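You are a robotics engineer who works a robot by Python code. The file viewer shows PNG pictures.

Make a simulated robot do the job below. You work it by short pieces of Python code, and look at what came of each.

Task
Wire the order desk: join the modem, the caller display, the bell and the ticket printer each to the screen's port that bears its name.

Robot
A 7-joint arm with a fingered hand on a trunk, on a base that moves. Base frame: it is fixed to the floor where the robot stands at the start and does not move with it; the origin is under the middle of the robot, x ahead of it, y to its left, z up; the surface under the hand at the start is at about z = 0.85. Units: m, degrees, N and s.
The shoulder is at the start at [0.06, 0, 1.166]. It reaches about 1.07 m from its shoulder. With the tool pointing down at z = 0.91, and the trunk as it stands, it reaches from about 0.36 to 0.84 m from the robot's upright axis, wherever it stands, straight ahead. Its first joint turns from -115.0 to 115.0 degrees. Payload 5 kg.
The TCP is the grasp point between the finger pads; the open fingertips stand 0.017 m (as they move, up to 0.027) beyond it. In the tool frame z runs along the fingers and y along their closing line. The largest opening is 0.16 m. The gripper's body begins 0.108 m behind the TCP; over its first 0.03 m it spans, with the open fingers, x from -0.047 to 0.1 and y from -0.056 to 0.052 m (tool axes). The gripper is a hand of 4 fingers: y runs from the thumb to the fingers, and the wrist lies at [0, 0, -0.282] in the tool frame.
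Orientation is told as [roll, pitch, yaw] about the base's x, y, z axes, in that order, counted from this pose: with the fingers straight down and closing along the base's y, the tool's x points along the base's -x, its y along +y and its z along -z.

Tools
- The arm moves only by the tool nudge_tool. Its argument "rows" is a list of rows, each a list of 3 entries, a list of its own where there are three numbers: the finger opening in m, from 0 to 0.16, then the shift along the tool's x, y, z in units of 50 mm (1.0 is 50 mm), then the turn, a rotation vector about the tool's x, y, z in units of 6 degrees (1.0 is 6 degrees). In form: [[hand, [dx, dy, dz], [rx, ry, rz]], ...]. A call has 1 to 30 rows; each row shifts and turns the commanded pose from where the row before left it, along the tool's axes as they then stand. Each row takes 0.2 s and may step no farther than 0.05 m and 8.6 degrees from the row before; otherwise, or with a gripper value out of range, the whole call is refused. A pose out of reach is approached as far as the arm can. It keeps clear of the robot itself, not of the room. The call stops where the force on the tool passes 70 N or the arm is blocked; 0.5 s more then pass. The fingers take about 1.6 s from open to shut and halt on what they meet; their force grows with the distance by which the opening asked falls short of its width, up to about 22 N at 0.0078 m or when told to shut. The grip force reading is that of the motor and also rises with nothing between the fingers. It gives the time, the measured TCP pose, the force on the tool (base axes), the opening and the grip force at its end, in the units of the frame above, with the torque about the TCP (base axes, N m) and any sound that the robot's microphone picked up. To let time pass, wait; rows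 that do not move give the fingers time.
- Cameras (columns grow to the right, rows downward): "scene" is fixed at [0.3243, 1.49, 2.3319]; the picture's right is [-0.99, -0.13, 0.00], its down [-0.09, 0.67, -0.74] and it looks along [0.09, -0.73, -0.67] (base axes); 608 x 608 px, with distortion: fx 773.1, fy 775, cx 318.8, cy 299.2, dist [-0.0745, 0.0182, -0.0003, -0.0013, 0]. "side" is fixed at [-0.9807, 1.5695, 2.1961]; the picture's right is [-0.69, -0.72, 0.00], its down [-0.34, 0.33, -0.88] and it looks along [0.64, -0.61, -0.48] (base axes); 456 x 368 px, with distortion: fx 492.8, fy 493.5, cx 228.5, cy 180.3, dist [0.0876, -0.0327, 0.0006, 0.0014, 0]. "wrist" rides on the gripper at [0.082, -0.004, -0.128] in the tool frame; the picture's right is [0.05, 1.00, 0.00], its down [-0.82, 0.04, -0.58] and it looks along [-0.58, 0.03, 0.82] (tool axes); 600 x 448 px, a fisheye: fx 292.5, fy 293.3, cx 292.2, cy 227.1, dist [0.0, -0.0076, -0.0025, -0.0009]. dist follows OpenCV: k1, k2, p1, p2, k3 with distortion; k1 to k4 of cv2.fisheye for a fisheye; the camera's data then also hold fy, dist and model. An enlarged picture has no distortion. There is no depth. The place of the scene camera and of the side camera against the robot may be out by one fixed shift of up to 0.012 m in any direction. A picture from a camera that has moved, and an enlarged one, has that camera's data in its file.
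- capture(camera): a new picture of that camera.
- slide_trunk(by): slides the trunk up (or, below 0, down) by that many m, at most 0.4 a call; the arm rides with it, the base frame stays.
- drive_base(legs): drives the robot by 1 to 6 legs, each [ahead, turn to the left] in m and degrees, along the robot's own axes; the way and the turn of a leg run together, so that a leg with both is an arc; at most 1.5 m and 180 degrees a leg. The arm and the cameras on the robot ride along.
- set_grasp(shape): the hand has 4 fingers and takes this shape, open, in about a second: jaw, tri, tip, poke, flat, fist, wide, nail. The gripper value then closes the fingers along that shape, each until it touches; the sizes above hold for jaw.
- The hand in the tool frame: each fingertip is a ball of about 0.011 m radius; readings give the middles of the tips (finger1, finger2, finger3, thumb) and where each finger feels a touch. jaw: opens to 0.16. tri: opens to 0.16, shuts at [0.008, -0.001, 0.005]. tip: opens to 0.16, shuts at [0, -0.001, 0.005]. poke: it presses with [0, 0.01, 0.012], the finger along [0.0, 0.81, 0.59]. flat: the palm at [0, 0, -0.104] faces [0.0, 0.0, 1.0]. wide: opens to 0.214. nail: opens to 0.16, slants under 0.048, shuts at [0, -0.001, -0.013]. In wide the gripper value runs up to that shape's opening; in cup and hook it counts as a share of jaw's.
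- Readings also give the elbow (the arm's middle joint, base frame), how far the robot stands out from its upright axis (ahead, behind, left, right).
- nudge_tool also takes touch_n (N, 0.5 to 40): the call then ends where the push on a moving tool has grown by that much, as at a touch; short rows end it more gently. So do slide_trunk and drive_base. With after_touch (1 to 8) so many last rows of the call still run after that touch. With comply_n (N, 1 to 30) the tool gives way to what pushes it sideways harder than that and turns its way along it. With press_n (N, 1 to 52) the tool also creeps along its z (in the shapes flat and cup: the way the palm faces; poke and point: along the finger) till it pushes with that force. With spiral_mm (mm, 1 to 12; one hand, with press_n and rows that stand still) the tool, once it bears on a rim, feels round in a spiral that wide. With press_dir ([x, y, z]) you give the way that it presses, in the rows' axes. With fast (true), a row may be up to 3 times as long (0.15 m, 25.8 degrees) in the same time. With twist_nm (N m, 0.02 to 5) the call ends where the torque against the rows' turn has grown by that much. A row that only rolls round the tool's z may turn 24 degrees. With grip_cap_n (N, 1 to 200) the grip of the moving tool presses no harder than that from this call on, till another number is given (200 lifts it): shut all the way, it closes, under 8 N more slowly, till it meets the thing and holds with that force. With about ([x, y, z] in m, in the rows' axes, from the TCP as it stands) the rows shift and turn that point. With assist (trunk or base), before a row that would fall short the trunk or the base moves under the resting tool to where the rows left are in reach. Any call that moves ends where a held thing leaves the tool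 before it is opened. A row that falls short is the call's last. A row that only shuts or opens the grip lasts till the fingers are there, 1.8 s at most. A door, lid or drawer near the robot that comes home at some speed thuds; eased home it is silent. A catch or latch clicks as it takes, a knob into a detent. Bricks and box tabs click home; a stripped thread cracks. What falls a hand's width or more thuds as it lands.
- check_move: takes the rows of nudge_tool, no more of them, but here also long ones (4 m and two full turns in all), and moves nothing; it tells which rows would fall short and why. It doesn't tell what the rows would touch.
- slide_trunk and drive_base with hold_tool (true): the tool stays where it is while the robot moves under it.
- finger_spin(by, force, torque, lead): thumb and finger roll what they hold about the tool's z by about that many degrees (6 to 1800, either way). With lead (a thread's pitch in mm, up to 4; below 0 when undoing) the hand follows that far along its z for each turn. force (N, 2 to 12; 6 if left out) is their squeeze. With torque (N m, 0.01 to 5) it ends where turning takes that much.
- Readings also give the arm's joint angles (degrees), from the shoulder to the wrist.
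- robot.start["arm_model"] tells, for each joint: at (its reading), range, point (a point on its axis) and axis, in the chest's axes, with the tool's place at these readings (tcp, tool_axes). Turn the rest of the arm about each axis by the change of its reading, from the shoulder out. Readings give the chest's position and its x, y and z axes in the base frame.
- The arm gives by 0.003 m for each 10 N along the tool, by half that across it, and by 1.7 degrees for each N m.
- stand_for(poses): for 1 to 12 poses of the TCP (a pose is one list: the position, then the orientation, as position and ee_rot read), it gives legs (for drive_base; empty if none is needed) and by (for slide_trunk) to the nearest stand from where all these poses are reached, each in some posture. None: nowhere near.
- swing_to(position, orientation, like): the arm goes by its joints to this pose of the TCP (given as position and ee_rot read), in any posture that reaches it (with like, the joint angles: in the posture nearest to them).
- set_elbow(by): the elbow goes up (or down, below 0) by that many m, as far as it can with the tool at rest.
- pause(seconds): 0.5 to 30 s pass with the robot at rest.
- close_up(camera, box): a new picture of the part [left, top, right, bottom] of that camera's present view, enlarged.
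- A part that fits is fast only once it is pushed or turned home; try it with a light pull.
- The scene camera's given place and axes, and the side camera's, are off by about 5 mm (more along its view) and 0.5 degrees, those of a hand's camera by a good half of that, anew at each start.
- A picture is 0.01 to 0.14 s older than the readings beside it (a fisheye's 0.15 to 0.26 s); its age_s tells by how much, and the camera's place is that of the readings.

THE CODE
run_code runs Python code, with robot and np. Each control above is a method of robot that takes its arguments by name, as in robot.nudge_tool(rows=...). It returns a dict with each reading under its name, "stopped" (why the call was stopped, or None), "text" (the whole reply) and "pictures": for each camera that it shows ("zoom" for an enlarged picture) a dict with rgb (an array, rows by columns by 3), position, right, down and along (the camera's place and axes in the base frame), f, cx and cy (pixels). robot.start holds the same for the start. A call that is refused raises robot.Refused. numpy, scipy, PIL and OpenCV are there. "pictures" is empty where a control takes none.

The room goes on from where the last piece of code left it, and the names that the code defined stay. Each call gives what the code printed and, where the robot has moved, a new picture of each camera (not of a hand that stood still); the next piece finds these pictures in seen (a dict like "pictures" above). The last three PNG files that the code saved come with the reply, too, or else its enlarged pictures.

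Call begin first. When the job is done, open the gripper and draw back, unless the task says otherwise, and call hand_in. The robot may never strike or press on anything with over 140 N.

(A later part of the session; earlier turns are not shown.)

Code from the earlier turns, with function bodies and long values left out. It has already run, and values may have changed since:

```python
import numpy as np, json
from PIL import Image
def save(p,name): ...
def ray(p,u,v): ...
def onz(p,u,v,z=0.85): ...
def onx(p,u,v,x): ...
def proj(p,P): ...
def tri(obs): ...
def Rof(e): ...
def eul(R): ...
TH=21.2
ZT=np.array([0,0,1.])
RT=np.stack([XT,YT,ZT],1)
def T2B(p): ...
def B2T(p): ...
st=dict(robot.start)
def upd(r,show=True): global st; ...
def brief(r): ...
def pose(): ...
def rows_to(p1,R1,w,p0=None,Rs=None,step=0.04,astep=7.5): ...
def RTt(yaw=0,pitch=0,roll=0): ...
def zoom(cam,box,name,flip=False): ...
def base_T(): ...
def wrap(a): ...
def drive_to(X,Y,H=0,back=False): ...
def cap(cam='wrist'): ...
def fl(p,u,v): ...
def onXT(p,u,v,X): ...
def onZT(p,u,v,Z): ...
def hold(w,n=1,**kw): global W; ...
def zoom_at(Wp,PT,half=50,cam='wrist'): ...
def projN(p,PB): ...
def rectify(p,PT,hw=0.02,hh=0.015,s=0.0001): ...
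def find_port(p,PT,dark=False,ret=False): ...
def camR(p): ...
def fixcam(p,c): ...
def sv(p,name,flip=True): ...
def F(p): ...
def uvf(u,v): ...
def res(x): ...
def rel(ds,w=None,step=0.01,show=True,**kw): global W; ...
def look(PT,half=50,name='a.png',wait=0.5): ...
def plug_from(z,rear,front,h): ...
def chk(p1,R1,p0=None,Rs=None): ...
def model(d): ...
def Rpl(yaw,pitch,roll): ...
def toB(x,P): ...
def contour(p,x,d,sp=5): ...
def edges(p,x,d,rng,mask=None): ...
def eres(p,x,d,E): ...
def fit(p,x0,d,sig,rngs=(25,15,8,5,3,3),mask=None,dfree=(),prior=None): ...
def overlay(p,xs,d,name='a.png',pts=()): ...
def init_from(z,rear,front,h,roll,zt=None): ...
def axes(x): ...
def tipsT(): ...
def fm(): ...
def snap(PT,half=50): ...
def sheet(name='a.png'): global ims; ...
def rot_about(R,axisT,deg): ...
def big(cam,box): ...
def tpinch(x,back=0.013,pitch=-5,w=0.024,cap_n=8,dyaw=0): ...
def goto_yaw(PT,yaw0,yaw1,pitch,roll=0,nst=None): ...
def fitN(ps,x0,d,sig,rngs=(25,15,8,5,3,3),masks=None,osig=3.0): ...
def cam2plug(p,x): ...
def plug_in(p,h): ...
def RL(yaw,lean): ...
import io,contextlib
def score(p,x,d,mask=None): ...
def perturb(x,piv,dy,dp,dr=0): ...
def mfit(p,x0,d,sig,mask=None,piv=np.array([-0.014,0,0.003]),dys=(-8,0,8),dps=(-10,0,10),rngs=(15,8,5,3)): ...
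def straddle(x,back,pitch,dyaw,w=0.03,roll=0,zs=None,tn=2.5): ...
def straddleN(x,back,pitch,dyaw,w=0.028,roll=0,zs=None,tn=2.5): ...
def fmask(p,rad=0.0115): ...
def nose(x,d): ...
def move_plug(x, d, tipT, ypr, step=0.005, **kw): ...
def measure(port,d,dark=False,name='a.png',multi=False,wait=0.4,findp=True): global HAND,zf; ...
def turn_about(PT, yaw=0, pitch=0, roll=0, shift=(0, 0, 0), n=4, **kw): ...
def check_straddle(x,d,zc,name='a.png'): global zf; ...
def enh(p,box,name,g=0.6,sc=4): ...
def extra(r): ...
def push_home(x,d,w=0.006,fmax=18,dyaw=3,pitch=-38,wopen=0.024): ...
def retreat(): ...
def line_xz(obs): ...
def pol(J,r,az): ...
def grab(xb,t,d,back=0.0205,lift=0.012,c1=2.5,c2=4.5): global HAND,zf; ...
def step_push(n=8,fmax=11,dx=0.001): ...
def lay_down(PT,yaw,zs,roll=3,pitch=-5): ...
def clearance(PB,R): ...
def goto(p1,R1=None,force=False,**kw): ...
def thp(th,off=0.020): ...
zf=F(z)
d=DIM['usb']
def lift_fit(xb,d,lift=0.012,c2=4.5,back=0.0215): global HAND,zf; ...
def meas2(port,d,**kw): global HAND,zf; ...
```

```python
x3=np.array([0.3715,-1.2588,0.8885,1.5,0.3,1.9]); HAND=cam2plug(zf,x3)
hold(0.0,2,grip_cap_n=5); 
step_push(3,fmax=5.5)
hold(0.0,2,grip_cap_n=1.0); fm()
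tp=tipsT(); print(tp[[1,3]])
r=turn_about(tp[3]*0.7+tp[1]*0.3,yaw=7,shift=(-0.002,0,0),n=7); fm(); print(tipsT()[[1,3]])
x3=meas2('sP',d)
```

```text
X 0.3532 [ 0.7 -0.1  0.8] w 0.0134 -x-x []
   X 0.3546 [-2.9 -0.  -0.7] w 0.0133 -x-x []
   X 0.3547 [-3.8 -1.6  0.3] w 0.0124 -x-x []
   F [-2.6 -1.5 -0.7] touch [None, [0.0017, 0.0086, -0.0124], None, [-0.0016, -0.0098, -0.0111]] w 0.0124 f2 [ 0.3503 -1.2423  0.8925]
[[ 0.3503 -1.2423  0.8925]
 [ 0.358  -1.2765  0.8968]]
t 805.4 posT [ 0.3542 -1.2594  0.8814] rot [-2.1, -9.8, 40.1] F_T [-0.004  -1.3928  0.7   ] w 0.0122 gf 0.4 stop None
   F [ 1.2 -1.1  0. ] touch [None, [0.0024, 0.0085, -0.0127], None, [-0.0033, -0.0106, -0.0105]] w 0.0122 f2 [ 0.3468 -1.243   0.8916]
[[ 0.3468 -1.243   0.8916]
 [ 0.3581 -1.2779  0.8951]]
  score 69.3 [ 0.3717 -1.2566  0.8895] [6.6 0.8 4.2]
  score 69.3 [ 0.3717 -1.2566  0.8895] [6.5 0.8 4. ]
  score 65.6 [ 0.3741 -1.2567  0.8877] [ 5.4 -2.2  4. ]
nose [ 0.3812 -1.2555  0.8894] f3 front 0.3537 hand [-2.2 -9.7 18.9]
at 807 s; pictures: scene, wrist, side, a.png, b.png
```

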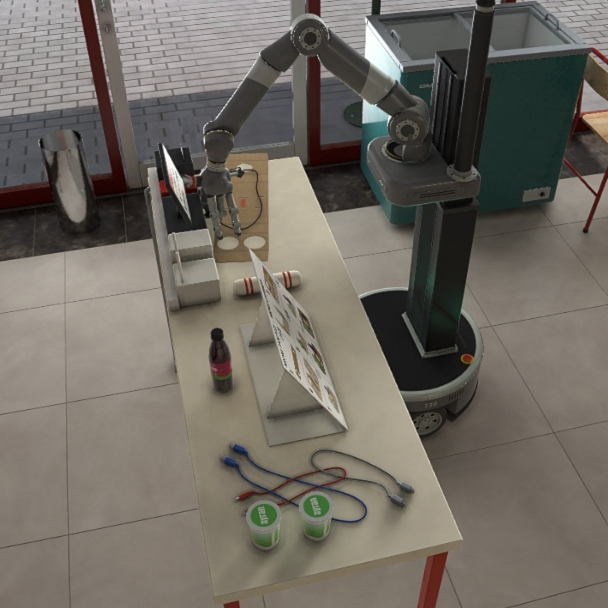

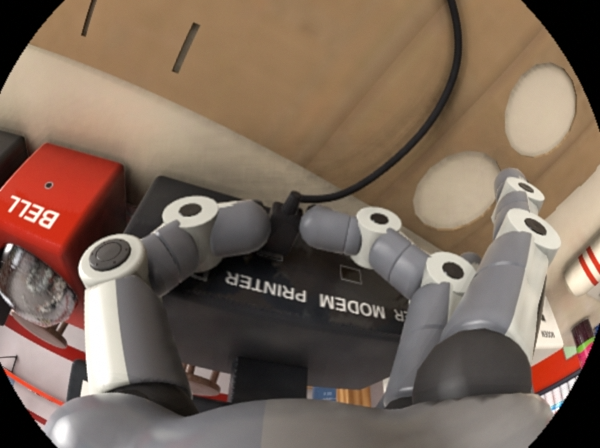

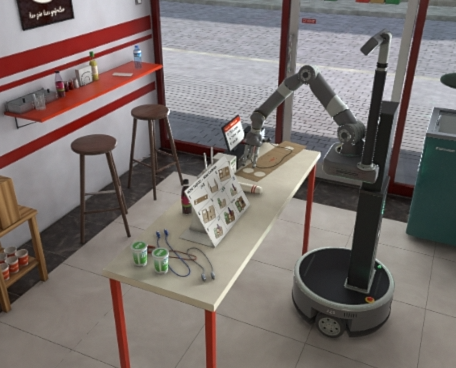

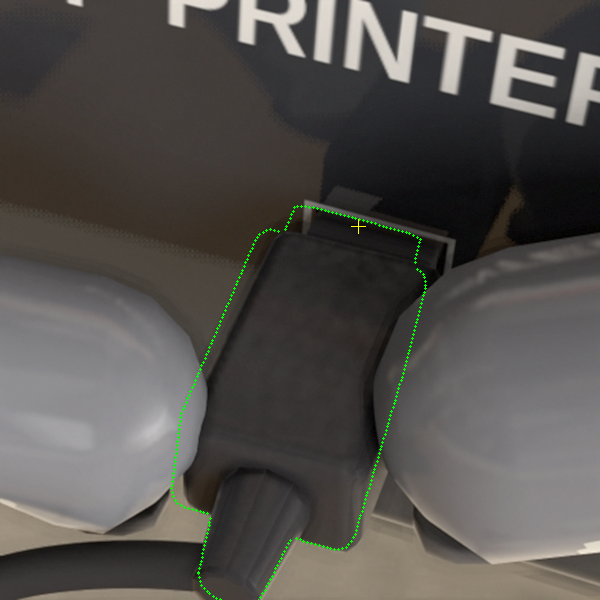

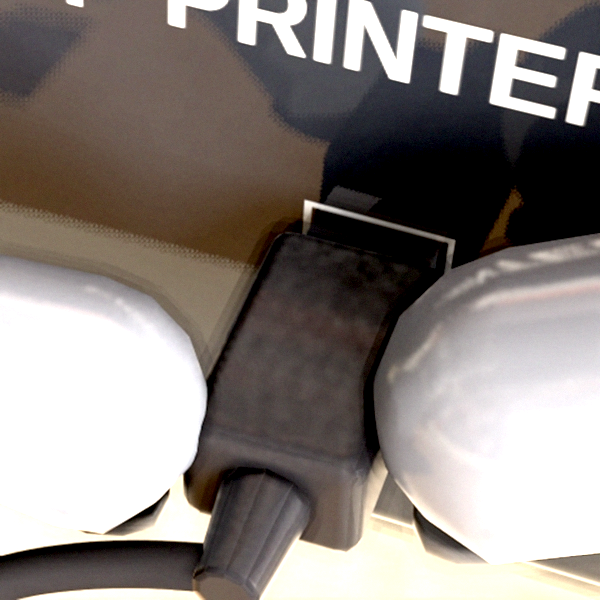

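```python
x3=np.array([0.372,-1.2583,0.8893,1.5,0.3,1.0]); HAND=cam2plug(zf,x3)
for i in range(4):
    r=rel([-0.001,-0.0002,0],show=False); fm()
print(tipsT()[[1,3]])
HAND=cam2plug(F(cap()),x3)
x3=meas2('sP',d)
```

```text
F [ 1.7 -1.5  0.4] touch [None, [0.0025, 0.0093, -0.0121], None, [-0.0038, -0.0102, -0.0112]] w 0.0122 f2 [ 0.3455 -1.2416  0.8927]
   F [ 0.1 -0.3  1. ] touch [None, [0.0003, 0.0078, -0.0113], None, [-0.0033, -0.0098, -0.0109]] w 0.0121 f2 [ 0.3431 -1.2438  0.8912]
   F [ 1.1 -0.5  0.1] touch [None, [-0.0002, 0.0081, -0.0108], None, [-0.0025, -0.0096, -0.0104]] w 0.0121 f2 [ 0.3425 -1.2437  0.891 ]
   F [1.3 1.  0.4] touch [None, [-0.0002, 0.0078, -0.0108], None, [-0.0034, -0.0099, -0.0109]] w 0.0121 f2 [ 0.3425 -1.2437  0.891 ]
[[ 0.3425 -1.2437  0.891 ]
 [ 0.3541 -1.2785  0.8944]]
  score 113.5 [ 0.3735 -1.2588  0.888 ] [ 2.8 -5.3  1.3]
  score 108.1 [ 0.373  -1.2589  0.888 ] [ 3.2 -3.3  2.2]
  score 60.6 [ 0.3715 -1.2591  0.8899] [ 1.6 -3.3  0.7]
nose [ 0.383  -1.2583  0.8889] f3 front 0.3492 hand [-2.2 -9.6 19.1]
at 812 s; pictures: scene, wrist, side, a.png, b.png
```

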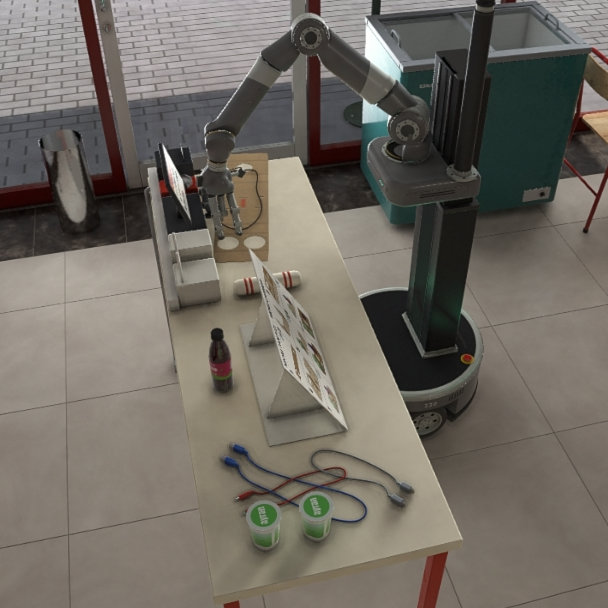

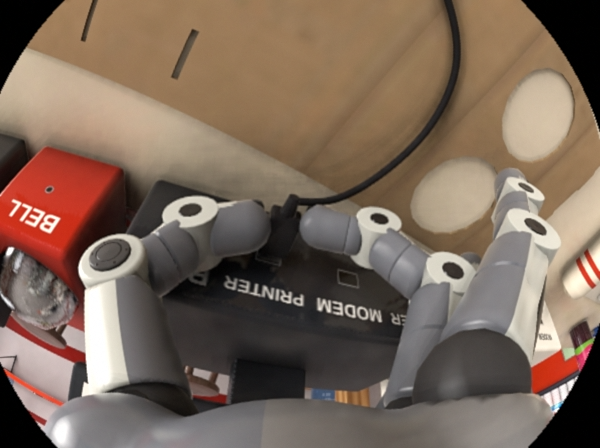

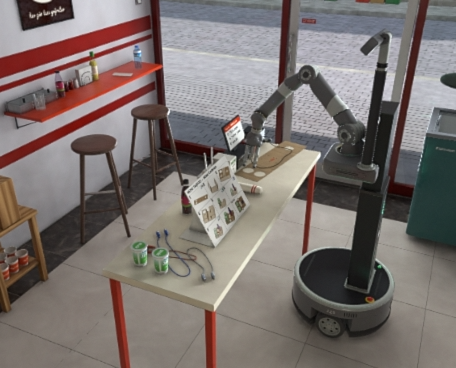

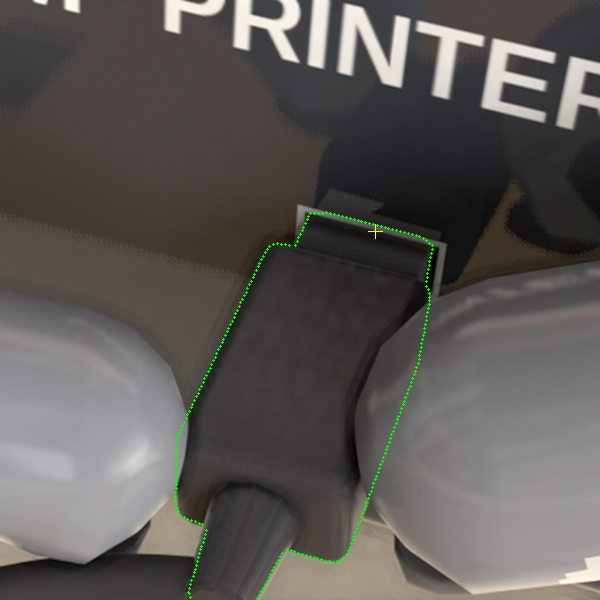

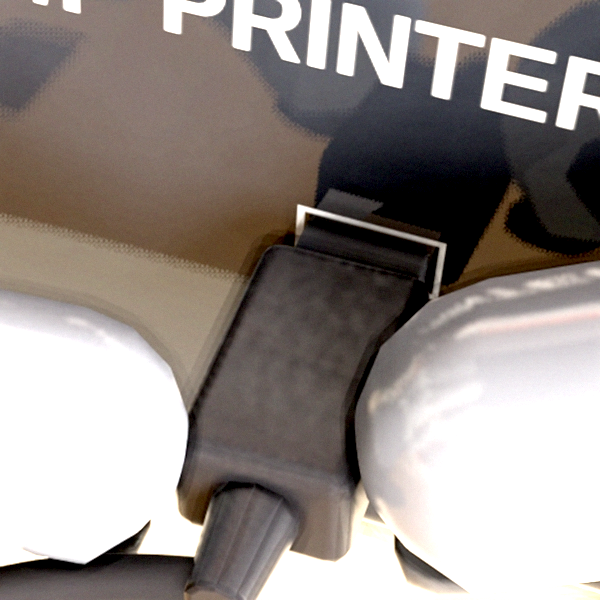

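```python
rel([0.001,0.0003,0.0012],show=False)
hold(0.0,2,grip_cap_n=10); fm()
step_push(3,fmax=7)
x3=meas2('sP',d)
```

```text
F [ 0.9 -1.1  0.3] touch [None, [0.0009, 0.0079, -0.0126], None, [-0.0035, -0.0106, -0.008]] w 0.0118 f2 [ 0.3431 -1.2449  0.8926]
   X 0.3507 [-0.6 -3.6 -0.1] w 0.0114 -x-x []
   X 0.3509 [-3.7 -2.7 -0.9] w 0.0114 -x-x []
   X 0.3507 [-5.1 -1.8  0.7] w 0.0115 -x-x []
  score 87.6 [ 0.371  -1.2586  0.8909] [ 4.2 -2.7  4.4]
  score 86.4 [ 0.3711 -1.2586  0.8907] [ 4.2 -3.3  3.6]
  score 85.3 [ 0.3712 -1.2586  0.8907] [ 4.2 -3.4  4. ]
nose [ 0.3805 -1.2579  0.8914] f3 front 0.3584 hand [-2.  -9.4 19.1]
at 818 s; pictures: scene, wrist, side, a.png, b.png
```

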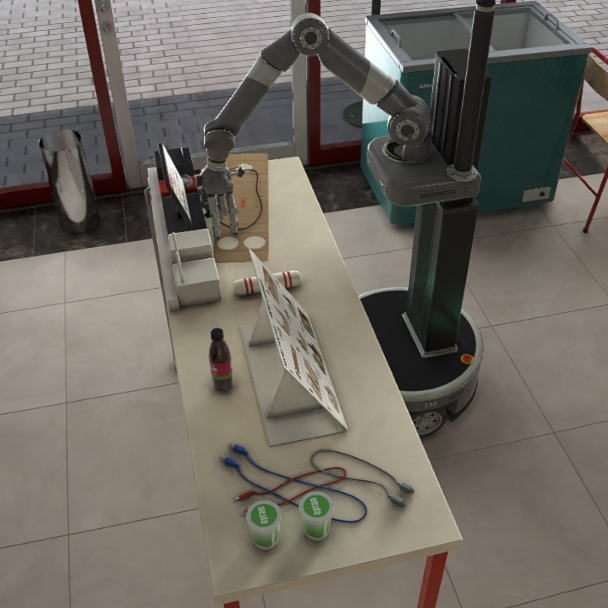

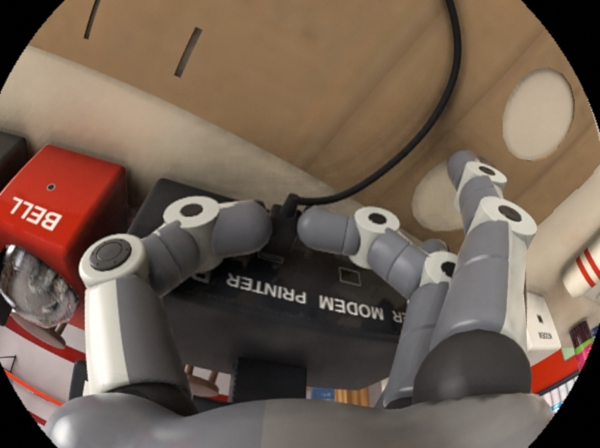

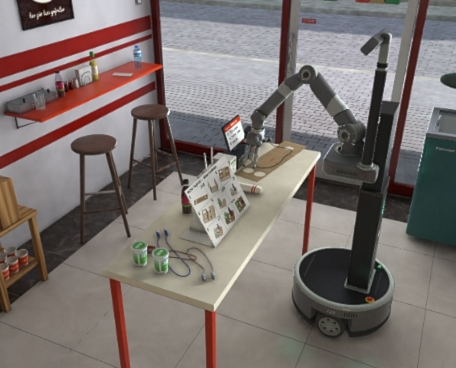

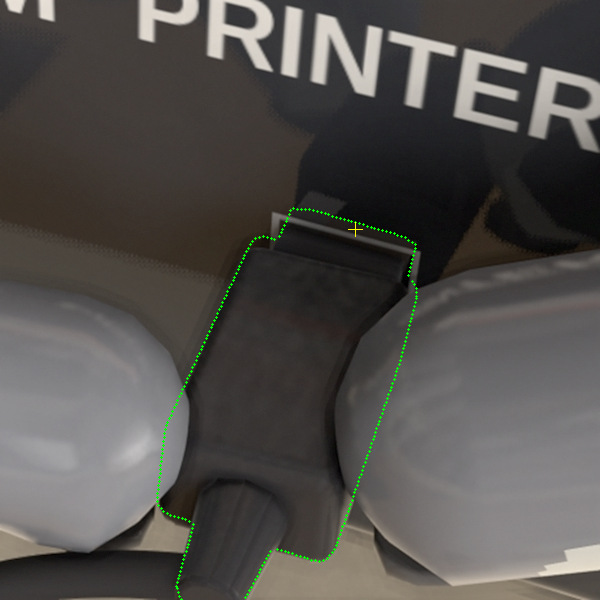

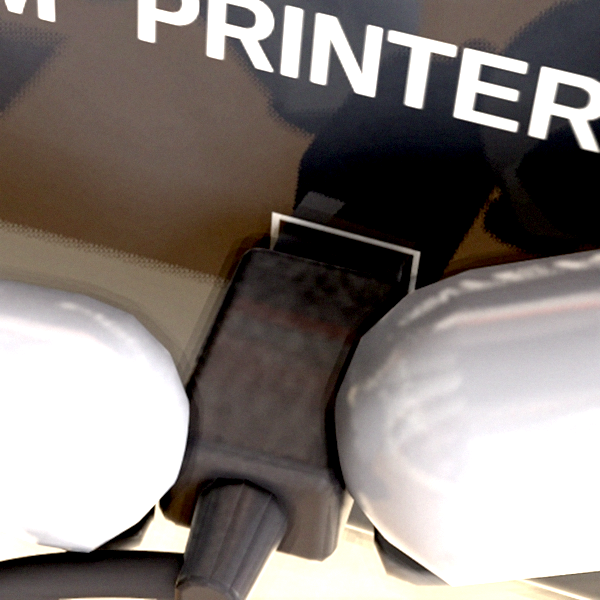

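```python
step_push(5,fmax=10.5)
x3=meas2('sP',d)
```

```text
X 0.3507 [-6.3 -3.2  1.1] w 0.0115 -x-x []
   X 0.3523 [-6.6 -3.5 -0.4] w 0.0115 -x-x []
   X 0.3527 [-7.6 -5.   0.9] w 0.0119 -x-x []
   X 0.3535 [-8.  -3.3  0.9] w 0.0119 -x-x []
   X 0.3535 [-8.4 -4.7  1.1] w 0.0119 -x-x []
  score 72.4 [ 0.3735 -1.2595  0.8912] [ 6.3 -8.3  0.7]
  score 68.6 [ 0.3727 -1.2599  0.892 ] [ 6.1 -7.4  0.1]
  score 56.6 [ 0.371  -1.2603  0.8921] [7.3 4.7 4.5]
nose [ 0.3829 -1.2584  0.8926] f3 front 0.3618 hand [-2.1 -9.5 18.8]
at 823 s; pictures: scene, wrist, side, a.png, b.png
```

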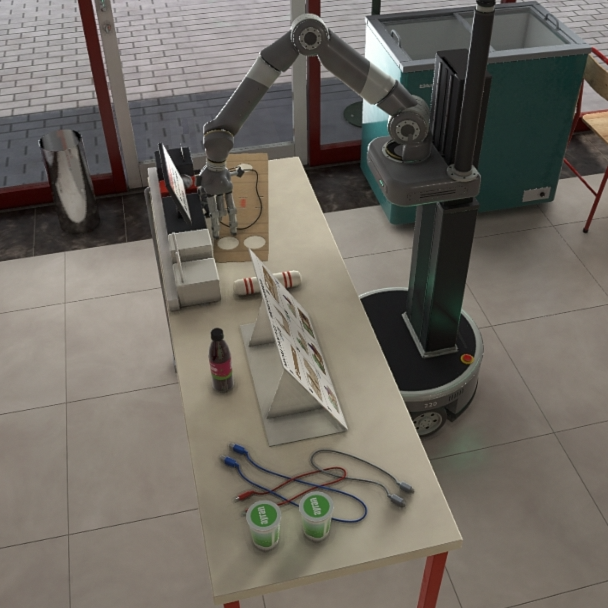

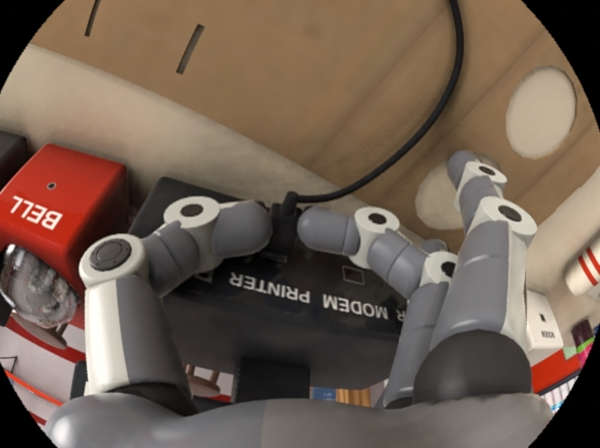

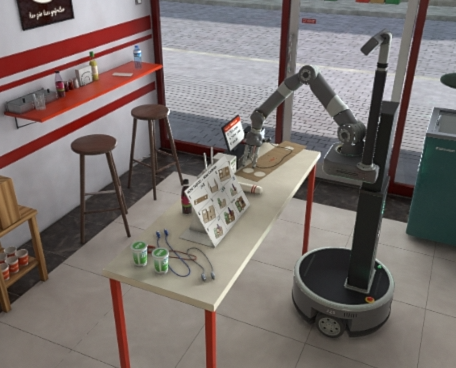

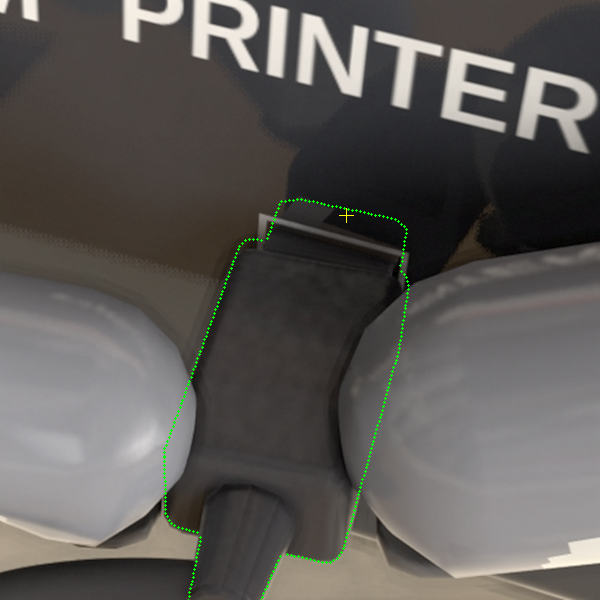

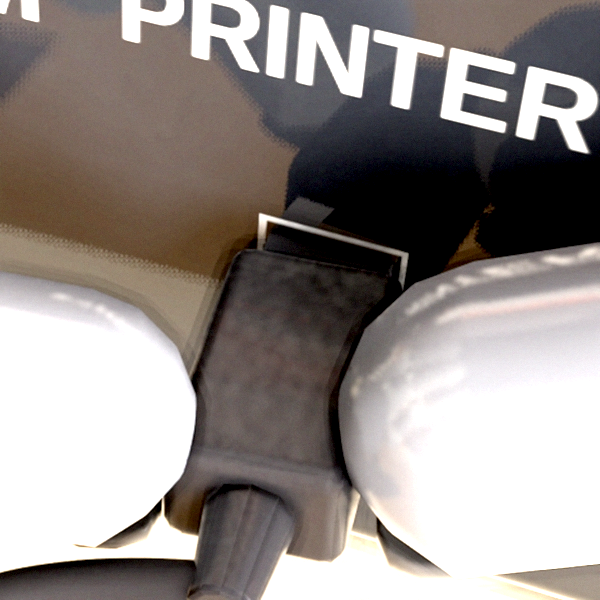

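```python
hold(0.0,2,grip_cap_n=4)
rel([-0.002,0,0],show=False); fm()
hold(0.0,2,grip_cap_n=1.0); fm()
tp=tipsT(); print(tp[[1,3]])
r=turn_about(tp[1],yaw=-10,shift=(-0.002,0.0,0),n=8); fm(); print(tipsT()[[1,3]])
x3=np.array([0.372,-1.2583,0.8893,2,0,1.0]); HAND=cam2plug(F(cap()),x3)
x3=meas2('sP',d)
```

```text
F [-5.4 -3.5  0.4] touch [None, [0.0027, 0.0079, -0.0109], None, [-0.0032, -0.01, -0.0106]] w 0.012 f2 [ 0.3457 -1.2452  0.8924]
   F [-5.7 -3.3  1.2] touch [None, [0.0014, 0.0081, -0.0115], None, [-0.0022, -0.009, -0.0101]] w 0.0124 f2 [ 0.3458 -1.2448  0.8925]
[[ 0.3458 -1.2448  0.8925]
 [ 0.357  -1.2777  0.8942]]
t 828.4 posT [ 0.3511 -1.26    0.8834] rot [-2.2, -9.4, 30.7] F_T [0.6413 0.8238 0.3   ] w 0.0118 gf 0.7 stop None
   F [ 0.2 -0.4 -0.5] touch [None, [0.0016, 0.009, -0.0096], None, [-0.0012, -0.0085, -0.0097]] w 0.0118 f2 [ 0.3462 -1.2433  0.8933]
[[ 0.3462 -1.2433  0.8933]
 [ 0.3518 -1.2792  0.8958]]
  score 98.5 [ 0.3719 -1.2583  0.8898] [ 4.1 -2.8  1.3]
  score 98.2 [ 0.3721 -1.2583  0.8896] [ 4.  -2.9  1.1]
  score 97.7 [ 0.372  -1.2583  0.8897] [ 4.  -2.8  1.1]
nose [ 0.3815 -1.2576  0.8903] f3 front 0.369 hand [-2.2 -9.4  9.6]
at 830 s; pictures: scene, wrist, side, a.png, b.png
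```

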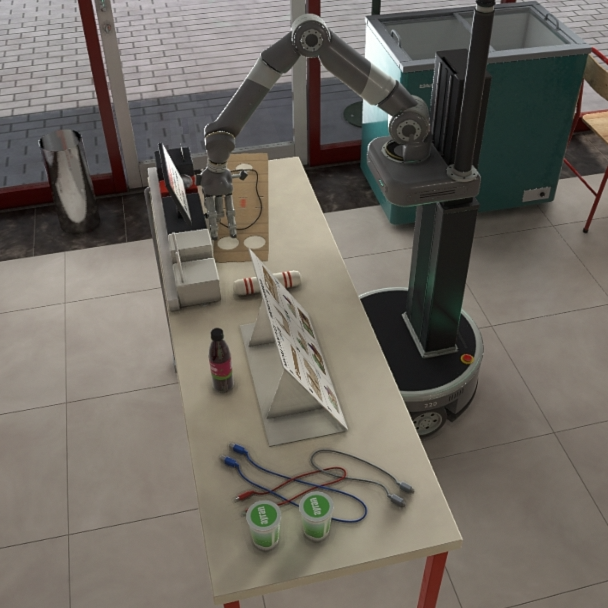

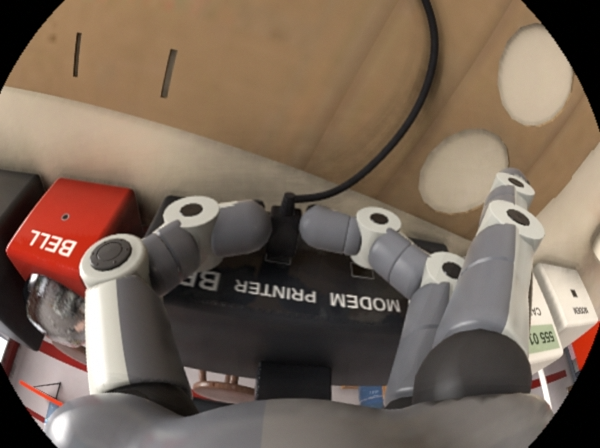

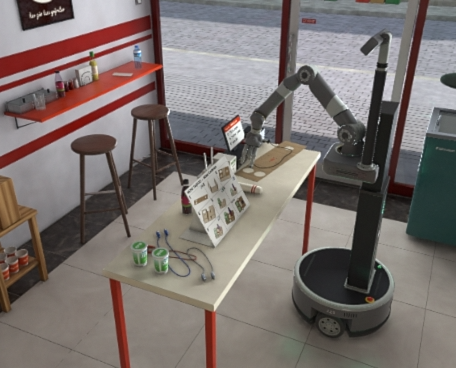

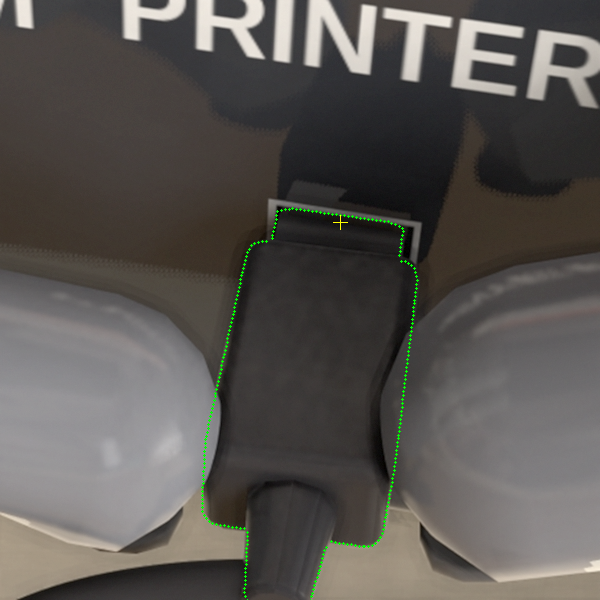

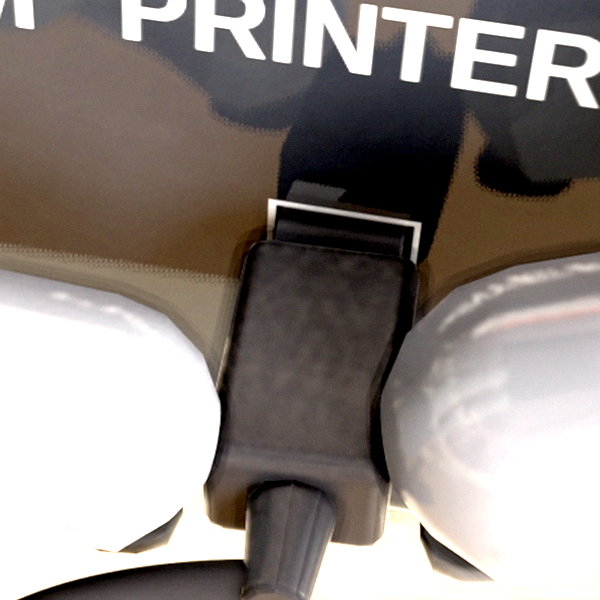

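```python
def nonose(d): 
    e=dict(d); e.update(Lt=0.0006,ch=0.0003,cw=0.0001,tw=d['tw']*0.5,th=d['th']*0.5); return e
def meas3(d,x0=None,lo=15,hi=95,wait=0.5,q=False):
    global zf,HAND
    if wait: upd(robot.pause(seconds=wait),False)
    Wb=cap(); xg=plug_in(F(Wb),HAND) if x0 is None else np.array(x0,float)
    z=zoom_at(Wb,xg[:3]-Rpl(*xg[3:])[:,0]*0.008+ZT*0.001,50); zf=F(z); dn=nonose(d)
    with contextlib.redirect_stdout(io.StringIO()):
        x=mfit(zf,xg,dn,[.0015,.0015,.001,6,6,3],mask=fmask(zf),dys=(-4,0,4),dps=(-4,0,4),piv=np.array([0.0,0,0]),rngs=(10,6,4,3))
    HAND=cam2plug(zf,x)
    zz=dict(zf); im=np.asarray(zf['rgb']).astype(float); zz['rgb']=(255*np.clip((im-lo)/(hi-lo),0,1)**1.05).astype(np.uint8)
    overlay(zz,[x],dn,'a.png')
    tp=(tipsT()-x[:3])@Rpl(*x[3:])
    print('plug',x[:3],np.round(x[3:],1),'nose',nose(x,d),'f3',round(tipsT()[2][0]+0.0095,4),'hand',np.round(eul(pose()[1])-[0,0,TH],1),'pads',np.round(tp[[1,3]][:,[0,2]].ravel()*1000,1)); return x
x3=meas3(d)
r=turn_about(tipsT()[3],yaw=2,shift=(0.001,0.0008,0.0005),n=2)
hold(0.0,2,grip_cap_n=11); fm()
x3=meas3(d)
```

```text
plug [ 0.3731 -1.2584  0.8898] [ 3.4 -7.6 -0.3] nose [ 0.3826 -1.2578  0.891 ] f3 0.369 hand [-2.2 -9.4  9.6] pads [-25.2   7.2 -21.4   8.9]
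t 831.0 posT [ 0.3511 -1.2597  0.8838] rot [-2.2, -9.4, 32.6] F_T [ 0.1407 -1.0199  0.2   ] w 0.0118 gf 1.1 stop None
   F [ 0.5 -1.5 -0.8] touch [None, [0.0008, 0.0082, -0.0111], None, [-0.001, -0.0094, -0.0101]] w 0.0115 f2 [ 0.3465 -1.2433  0.8952]
plug [ 0.3731 -1.2576  0.8888] [ 3.7 -6.6 -0.3] nose [ 0.3826 -1.257   0.8899] f3 0.3706 hand [-2.2 -9.4 11.4] pads [-24.8   9.3 -20.2  12.1]
at 833 s; pictures: scene, wrist, side, a.png
```

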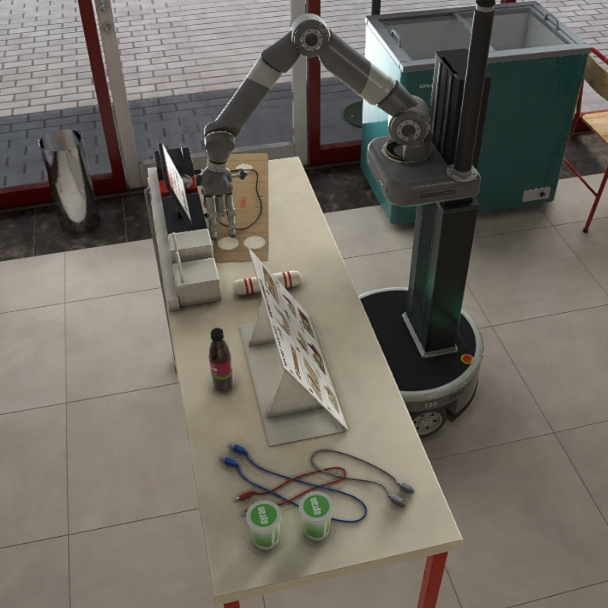

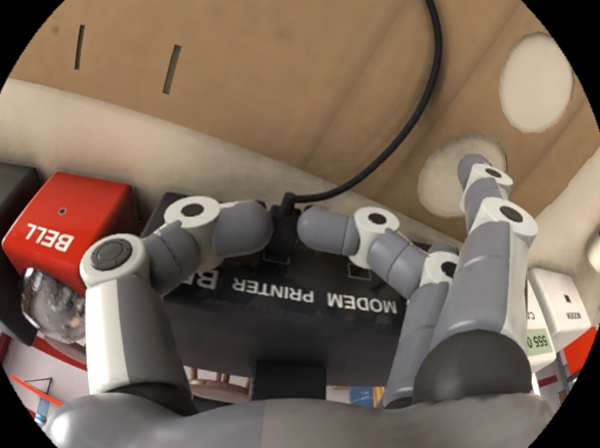

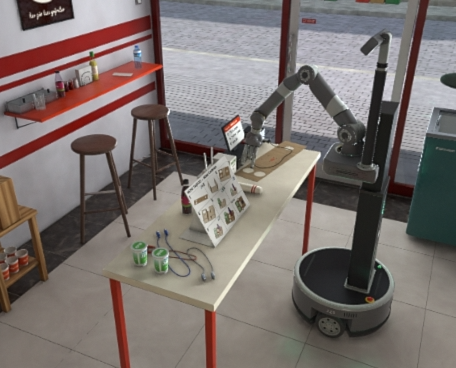

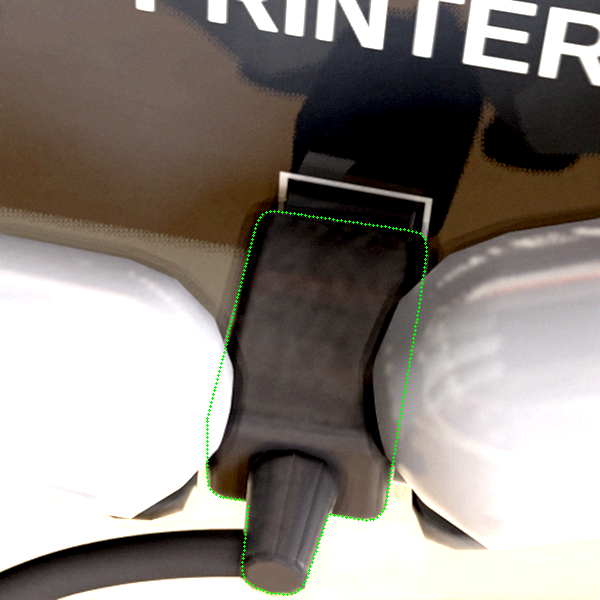

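```python
def contacts():
    P,R=pose(); return [np.round(B2T(P+R@np.array(t)),4) if t is not None else None for t in st['touch']]
def push2(n,fmax,dy=0,dz=0):
    for i in range(n):
        r=rel([0.001,dy,dz],step=0.002,show=False); e=extra(r)
        r=upd(robot.pause(seconds=0.5),False); e+=extra(r); f=RT.T@np.array(r['contact_force']); c=contacts()
        print('  ',np.round(B2T(st['position']),4),np.round(f,1),'w',r['width'],c[1],c[3],'F3' if c[2] is not None else '',e)
        if f[0]<-fmax or c[2] is not None or e: break
rel([0,0.0005,0.001],show=False)
push2(4,8.5)
x3=meas3(d)
```

```text
[ 0.3515 -1.2587  0.8832] [-2.5 -3.4  0.4] w 0.0107 [ 0.3472 -1.2524  0.892 ] [ 0.353  -1.268   0.8918]  []
   [ 0.3518 -1.2589  0.8831] [-4.4 -1.9 -0.4] w 0.0106 [ 0.3473 -1.2533  0.8905] [ 0.3536 -1.2677  0.8928]  []
   [ 0.3516 -1.259   0.8843] [-7.1 -2.   0. ] w 0.0106 [ 0.3472 -1.2524  0.8921] [ 0.3539 -1.2677  0.8942]  []
   [ 0.3519 -1.2588  0.8842] [-8.3 -3.1  0.4] w 0.0106 [ 0.3476 -1.2511  0.8918] [ 0.3533 -1.2665  0.8932]  []
plug [ 0.3742 -1.2576  0.8922] [  2.9 -12.8   0.7] nose [ 0.3835 -1.2571  0.8943] f3 0.3732 hand [-2.1 -9.3 11.2] pads [-24.6   8.2 -19.4  11.8]
at 838 s; pictures: scene, wrist, side, a.png
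```

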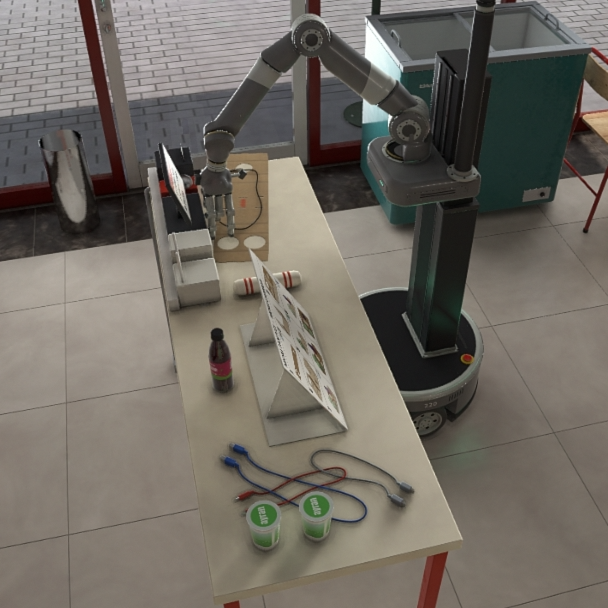

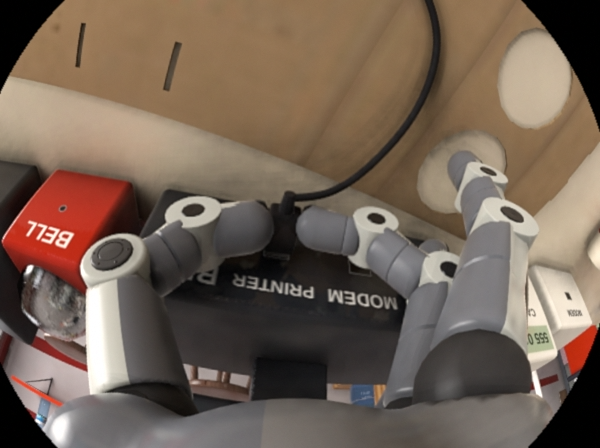

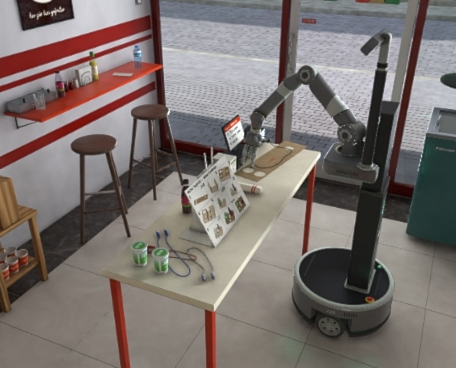

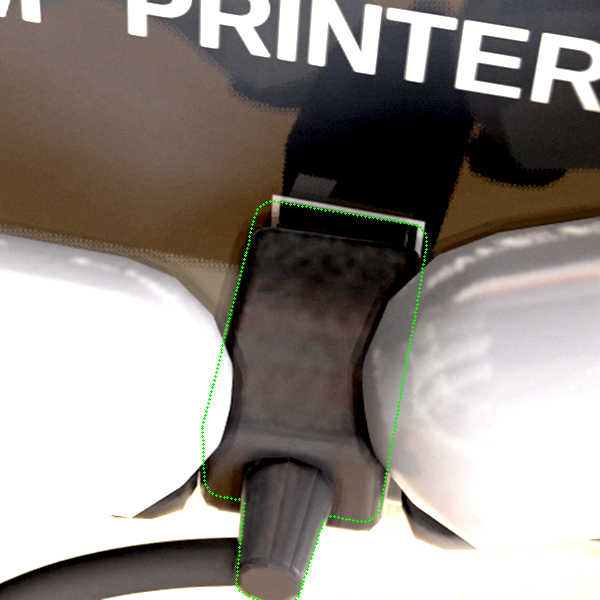

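```python
def gapview(name='b.png',lo=15,hi=95,PT=None):
    global zf
    upd(robot.pause(seconds=0.5),False); Wb=cap()
    z=zoom_at(Wb,np.array([0.366,-1.2583,0.891]) if PT is None else PT,50); zf=F(z); im=np.asarray(z['rgb']).astype(float)
    Image.fromarray((255*np.clip((im-lo)/(hi-lo),0,1)**0.8).astype(np.uint8)[::-1,::-1]).save(name)
def mv(dd):
    r=rel(dd,step=0.002,show=False); e=extra(r)
    r=upd(robot.pause(seconds=0.5),False); e+=extra(r); f=RT.T@np.array(r['contact_force']); c=contacts()
    print('  ',np.round(B2T(st['position']),4),np.round(f,1),'w',r['width'],c[1],c[3],'F3' if c[2] is not None else '',e); return f
for dd in ([0,0,0.001],[0,0,0.001],[0.0005,-0.0008,0],[0.0005,0,0.0005]): mv(dd)
gapview()
```

```text
[ 0.3519 -1.2588  0.8842] [-7.6 -2.3  0.3] w 0.0106 [ 0.3468 -1.2523  0.8919] [ 0.354  -1.2674  0.8936]  []
   [ 0.3526 -1.2594  0.8855] [-8.  -1.7  0. ] w 0.0102 [ 0.3482 -1.2528  0.8929] [ 0.3545 -1.2675  0.8948]  []
   [ 0.3516 -1.2613  0.8858] [-8.  -1.2  1. ] w 0.0102 [ 0.3463 -1.2529  0.8936] [ 0.3523 -1.2702  0.8966]  []
   [ 0.3516 -1.2613  0.8858] [-7.6 -0.9  0.3] w 0.0102 [ 0.3464 -1.2535  0.8935] [ 0.3532 -1.2702  0.8959]  []
at 842 s; pictures: scene, wrist, side, b.png
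```

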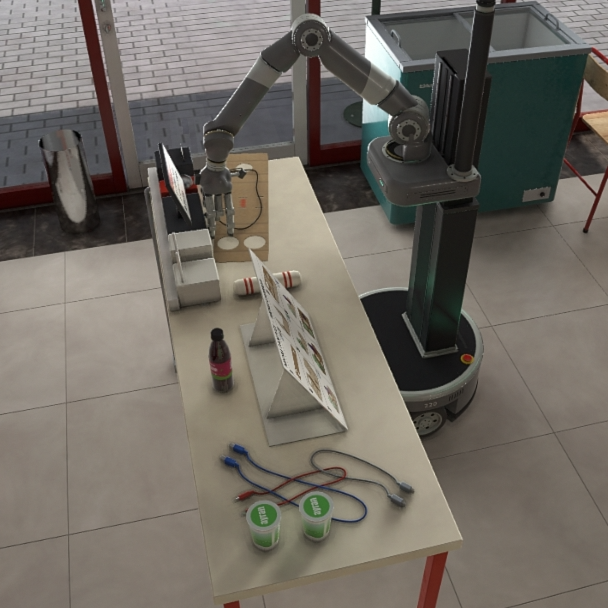

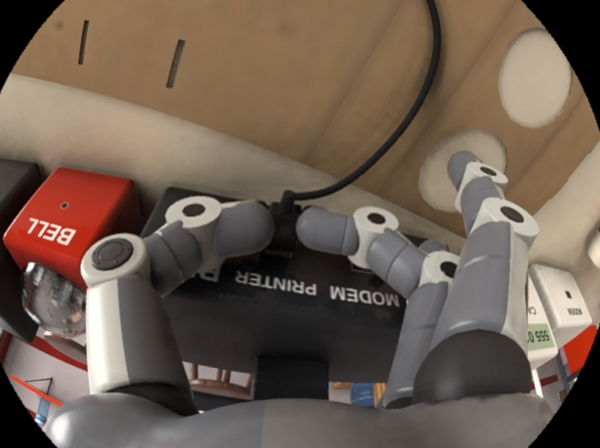

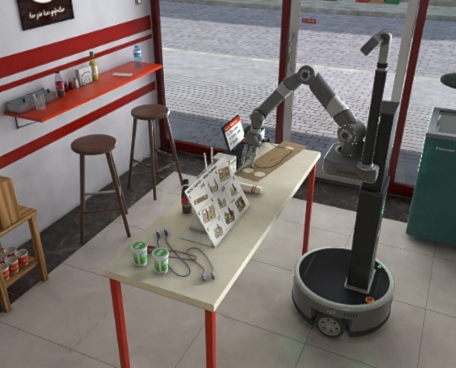

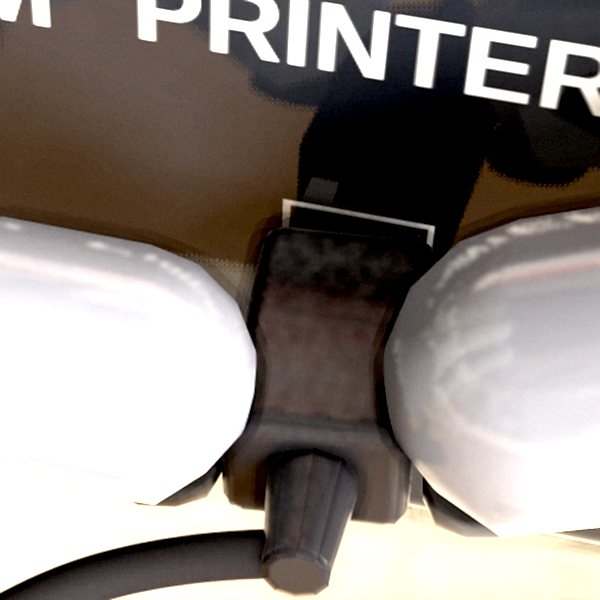

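```python
for dd in ([0.0007,0.001,0],[0.0007,0.001,0],[0.0005,0.001,0],[0.0005,-0.001,0],[0.0005,-0.001,0]):
    f=mv(dd)
    if f[0]<-12.5 or st['touch'][2] is not None: break
gapview()
```

```text
[ 0.3545 -1.2599  0.8874] [-9.1 -3.1  1.2] w 0.0102 [ 0.3502 -1.2537  0.8948] [ 0.3568 -1.2677  0.8973]  []
   [ 0.3548 -1.2598  0.8874] [-10.   -2.6   1. ] w 0.0105 [ 0.349  -1.2538  0.8946] [ 0.3569 -1.2679  0.8955]  []
   [ 0.3536 -1.2589  0.8866] [-9.  -5.1  1.2] w 0.0103 [ 0.3479 -1.2528  0.8944] [ 0.3573 -1.268   0.8947]  []
   [ 0.3537 -1.259   0.8867] [-9.9 -4.4  2.6] w 0.0102 [ 0.3485 -1.2532  0.8931] [ 0.3568 -1.2675  0.8942]  []
   [ 0.3559 -1.2609  0.8865] [-9.5 -3.7  2.3] w 0.0103 [ 0.3505 -1.2546  0.8925] [ 0.3574 -1.27    0.8958] F3 []
at 847 s; pictures: scene, wrist, side, b.png
```

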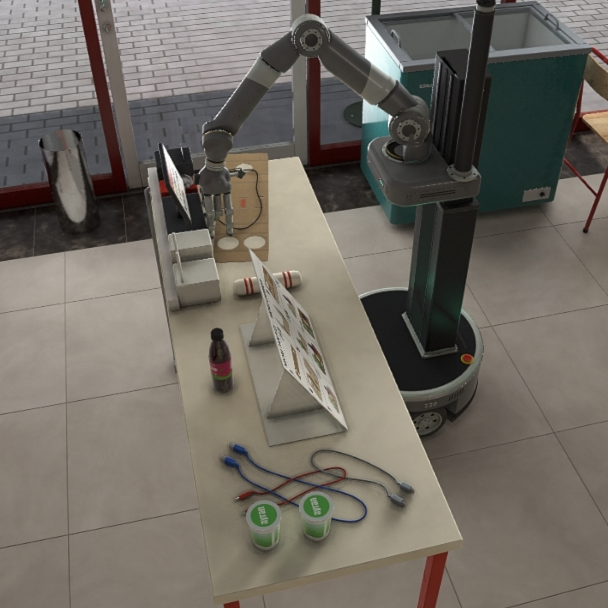

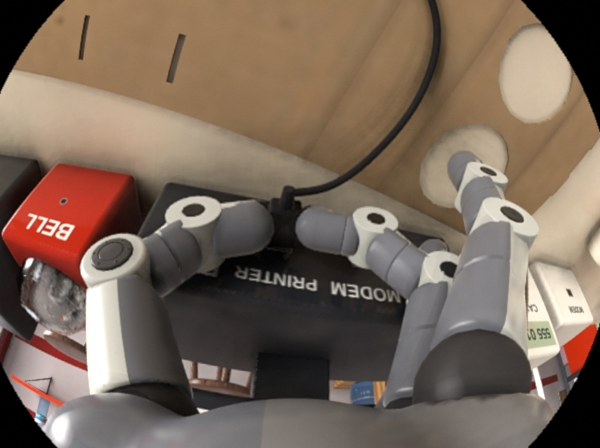

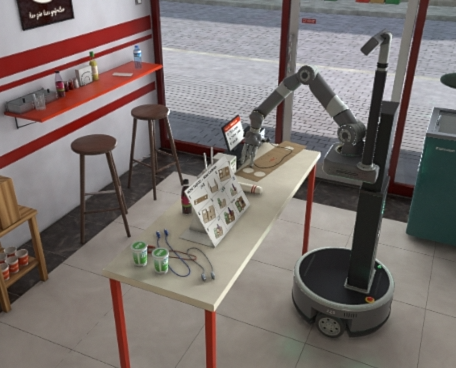

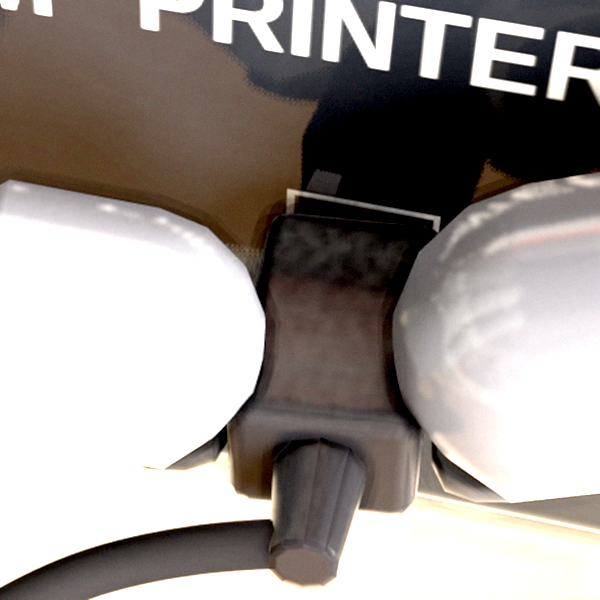

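```python
mv([-0.001,0.001,-0.001]); mv([-0.0005,0.0005,-0.001])
hold(0.0,2,grip_cap_n=5); mv([-0.001,0,0]); 
hold(0.0,2,grip_cap_n=2); mv([-0.0007,0,0])
gapview('c.png')
```

```text
[ 0.3559 -1.2607  0.8862] [-7.8 -3.8  1.6] w 0.0103 [ 0.3509 -1.2546  0.8922] [ 0.3595 -1.2694  0.8941] F3 []
   [ 0.355  -1.2599  0.886 ] [-6.6 -4.8  3.2] w 0.0103 [ 0.3502 -1.2529  0.8921] [ 0.3586 -1.2693  0.8937] F3 []
   [ 0.3559 -1.2587  0.8848] [-3.3 -2.9  2.4] w 0.011 [ 0.351  -1.2522  0.8912] [ 0.3592 -1.2684  0.8923]  []
   [ 0.3557 -1.2575  0.8854] [-4.  -2.2  1.9] w 0.0112 [ 0.3517 -1.2507  0.8939] [ 0.3577 -1.2666  0.8939]  []
at 853 s; pictures: scene, wrist, side, c.png
```

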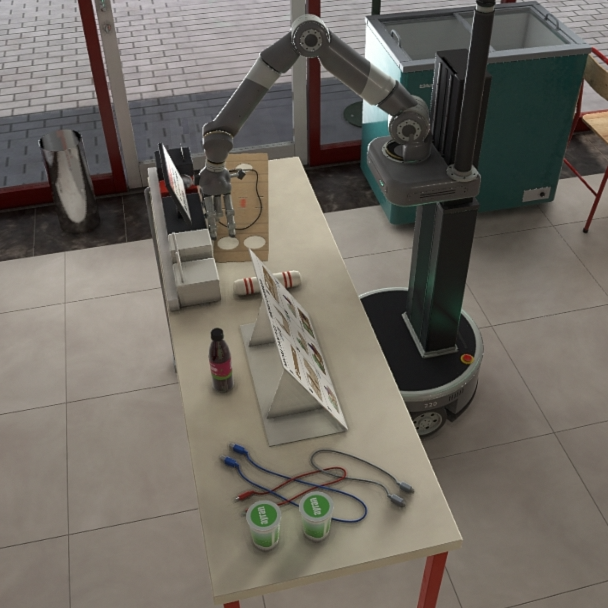

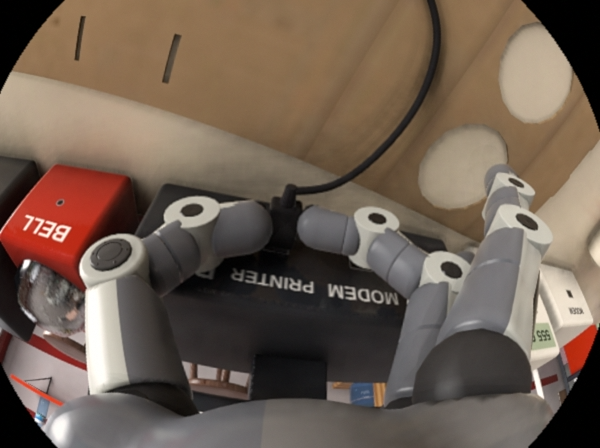

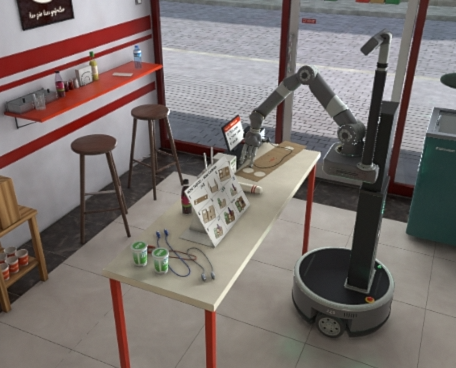

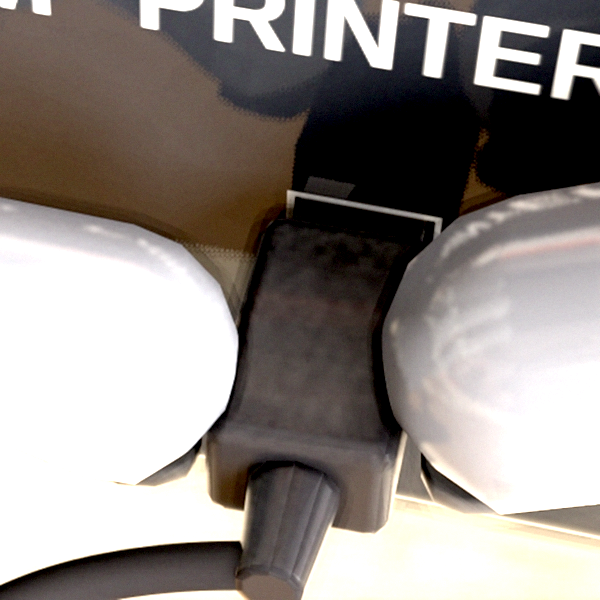

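```python
hold(0.0,2,grip_cap_n=1); mv([-0.001,-0.0007,0])
hold(0.0165,2); print(st['width'],st['touch']); fm()
gapview('b.png')
```

```text
[ 0.3556 -1.2573  0.885 ] [-1.4 -1.2  2.1] w 0.0119 [ 0.3509 -1.2511  0.8927] [ 0.3582 -1.2659  0.8939]  []
0.0151 [None, None, None, [-0.0023, -0.0103, -0.0093]]
   F [ 0.8  0.  -0.2] touch None w 0.0159 f2 [ 0.3512 -1.2393  0.8961]
at 857 s; pictures: scene, wrist, side, b.png
```

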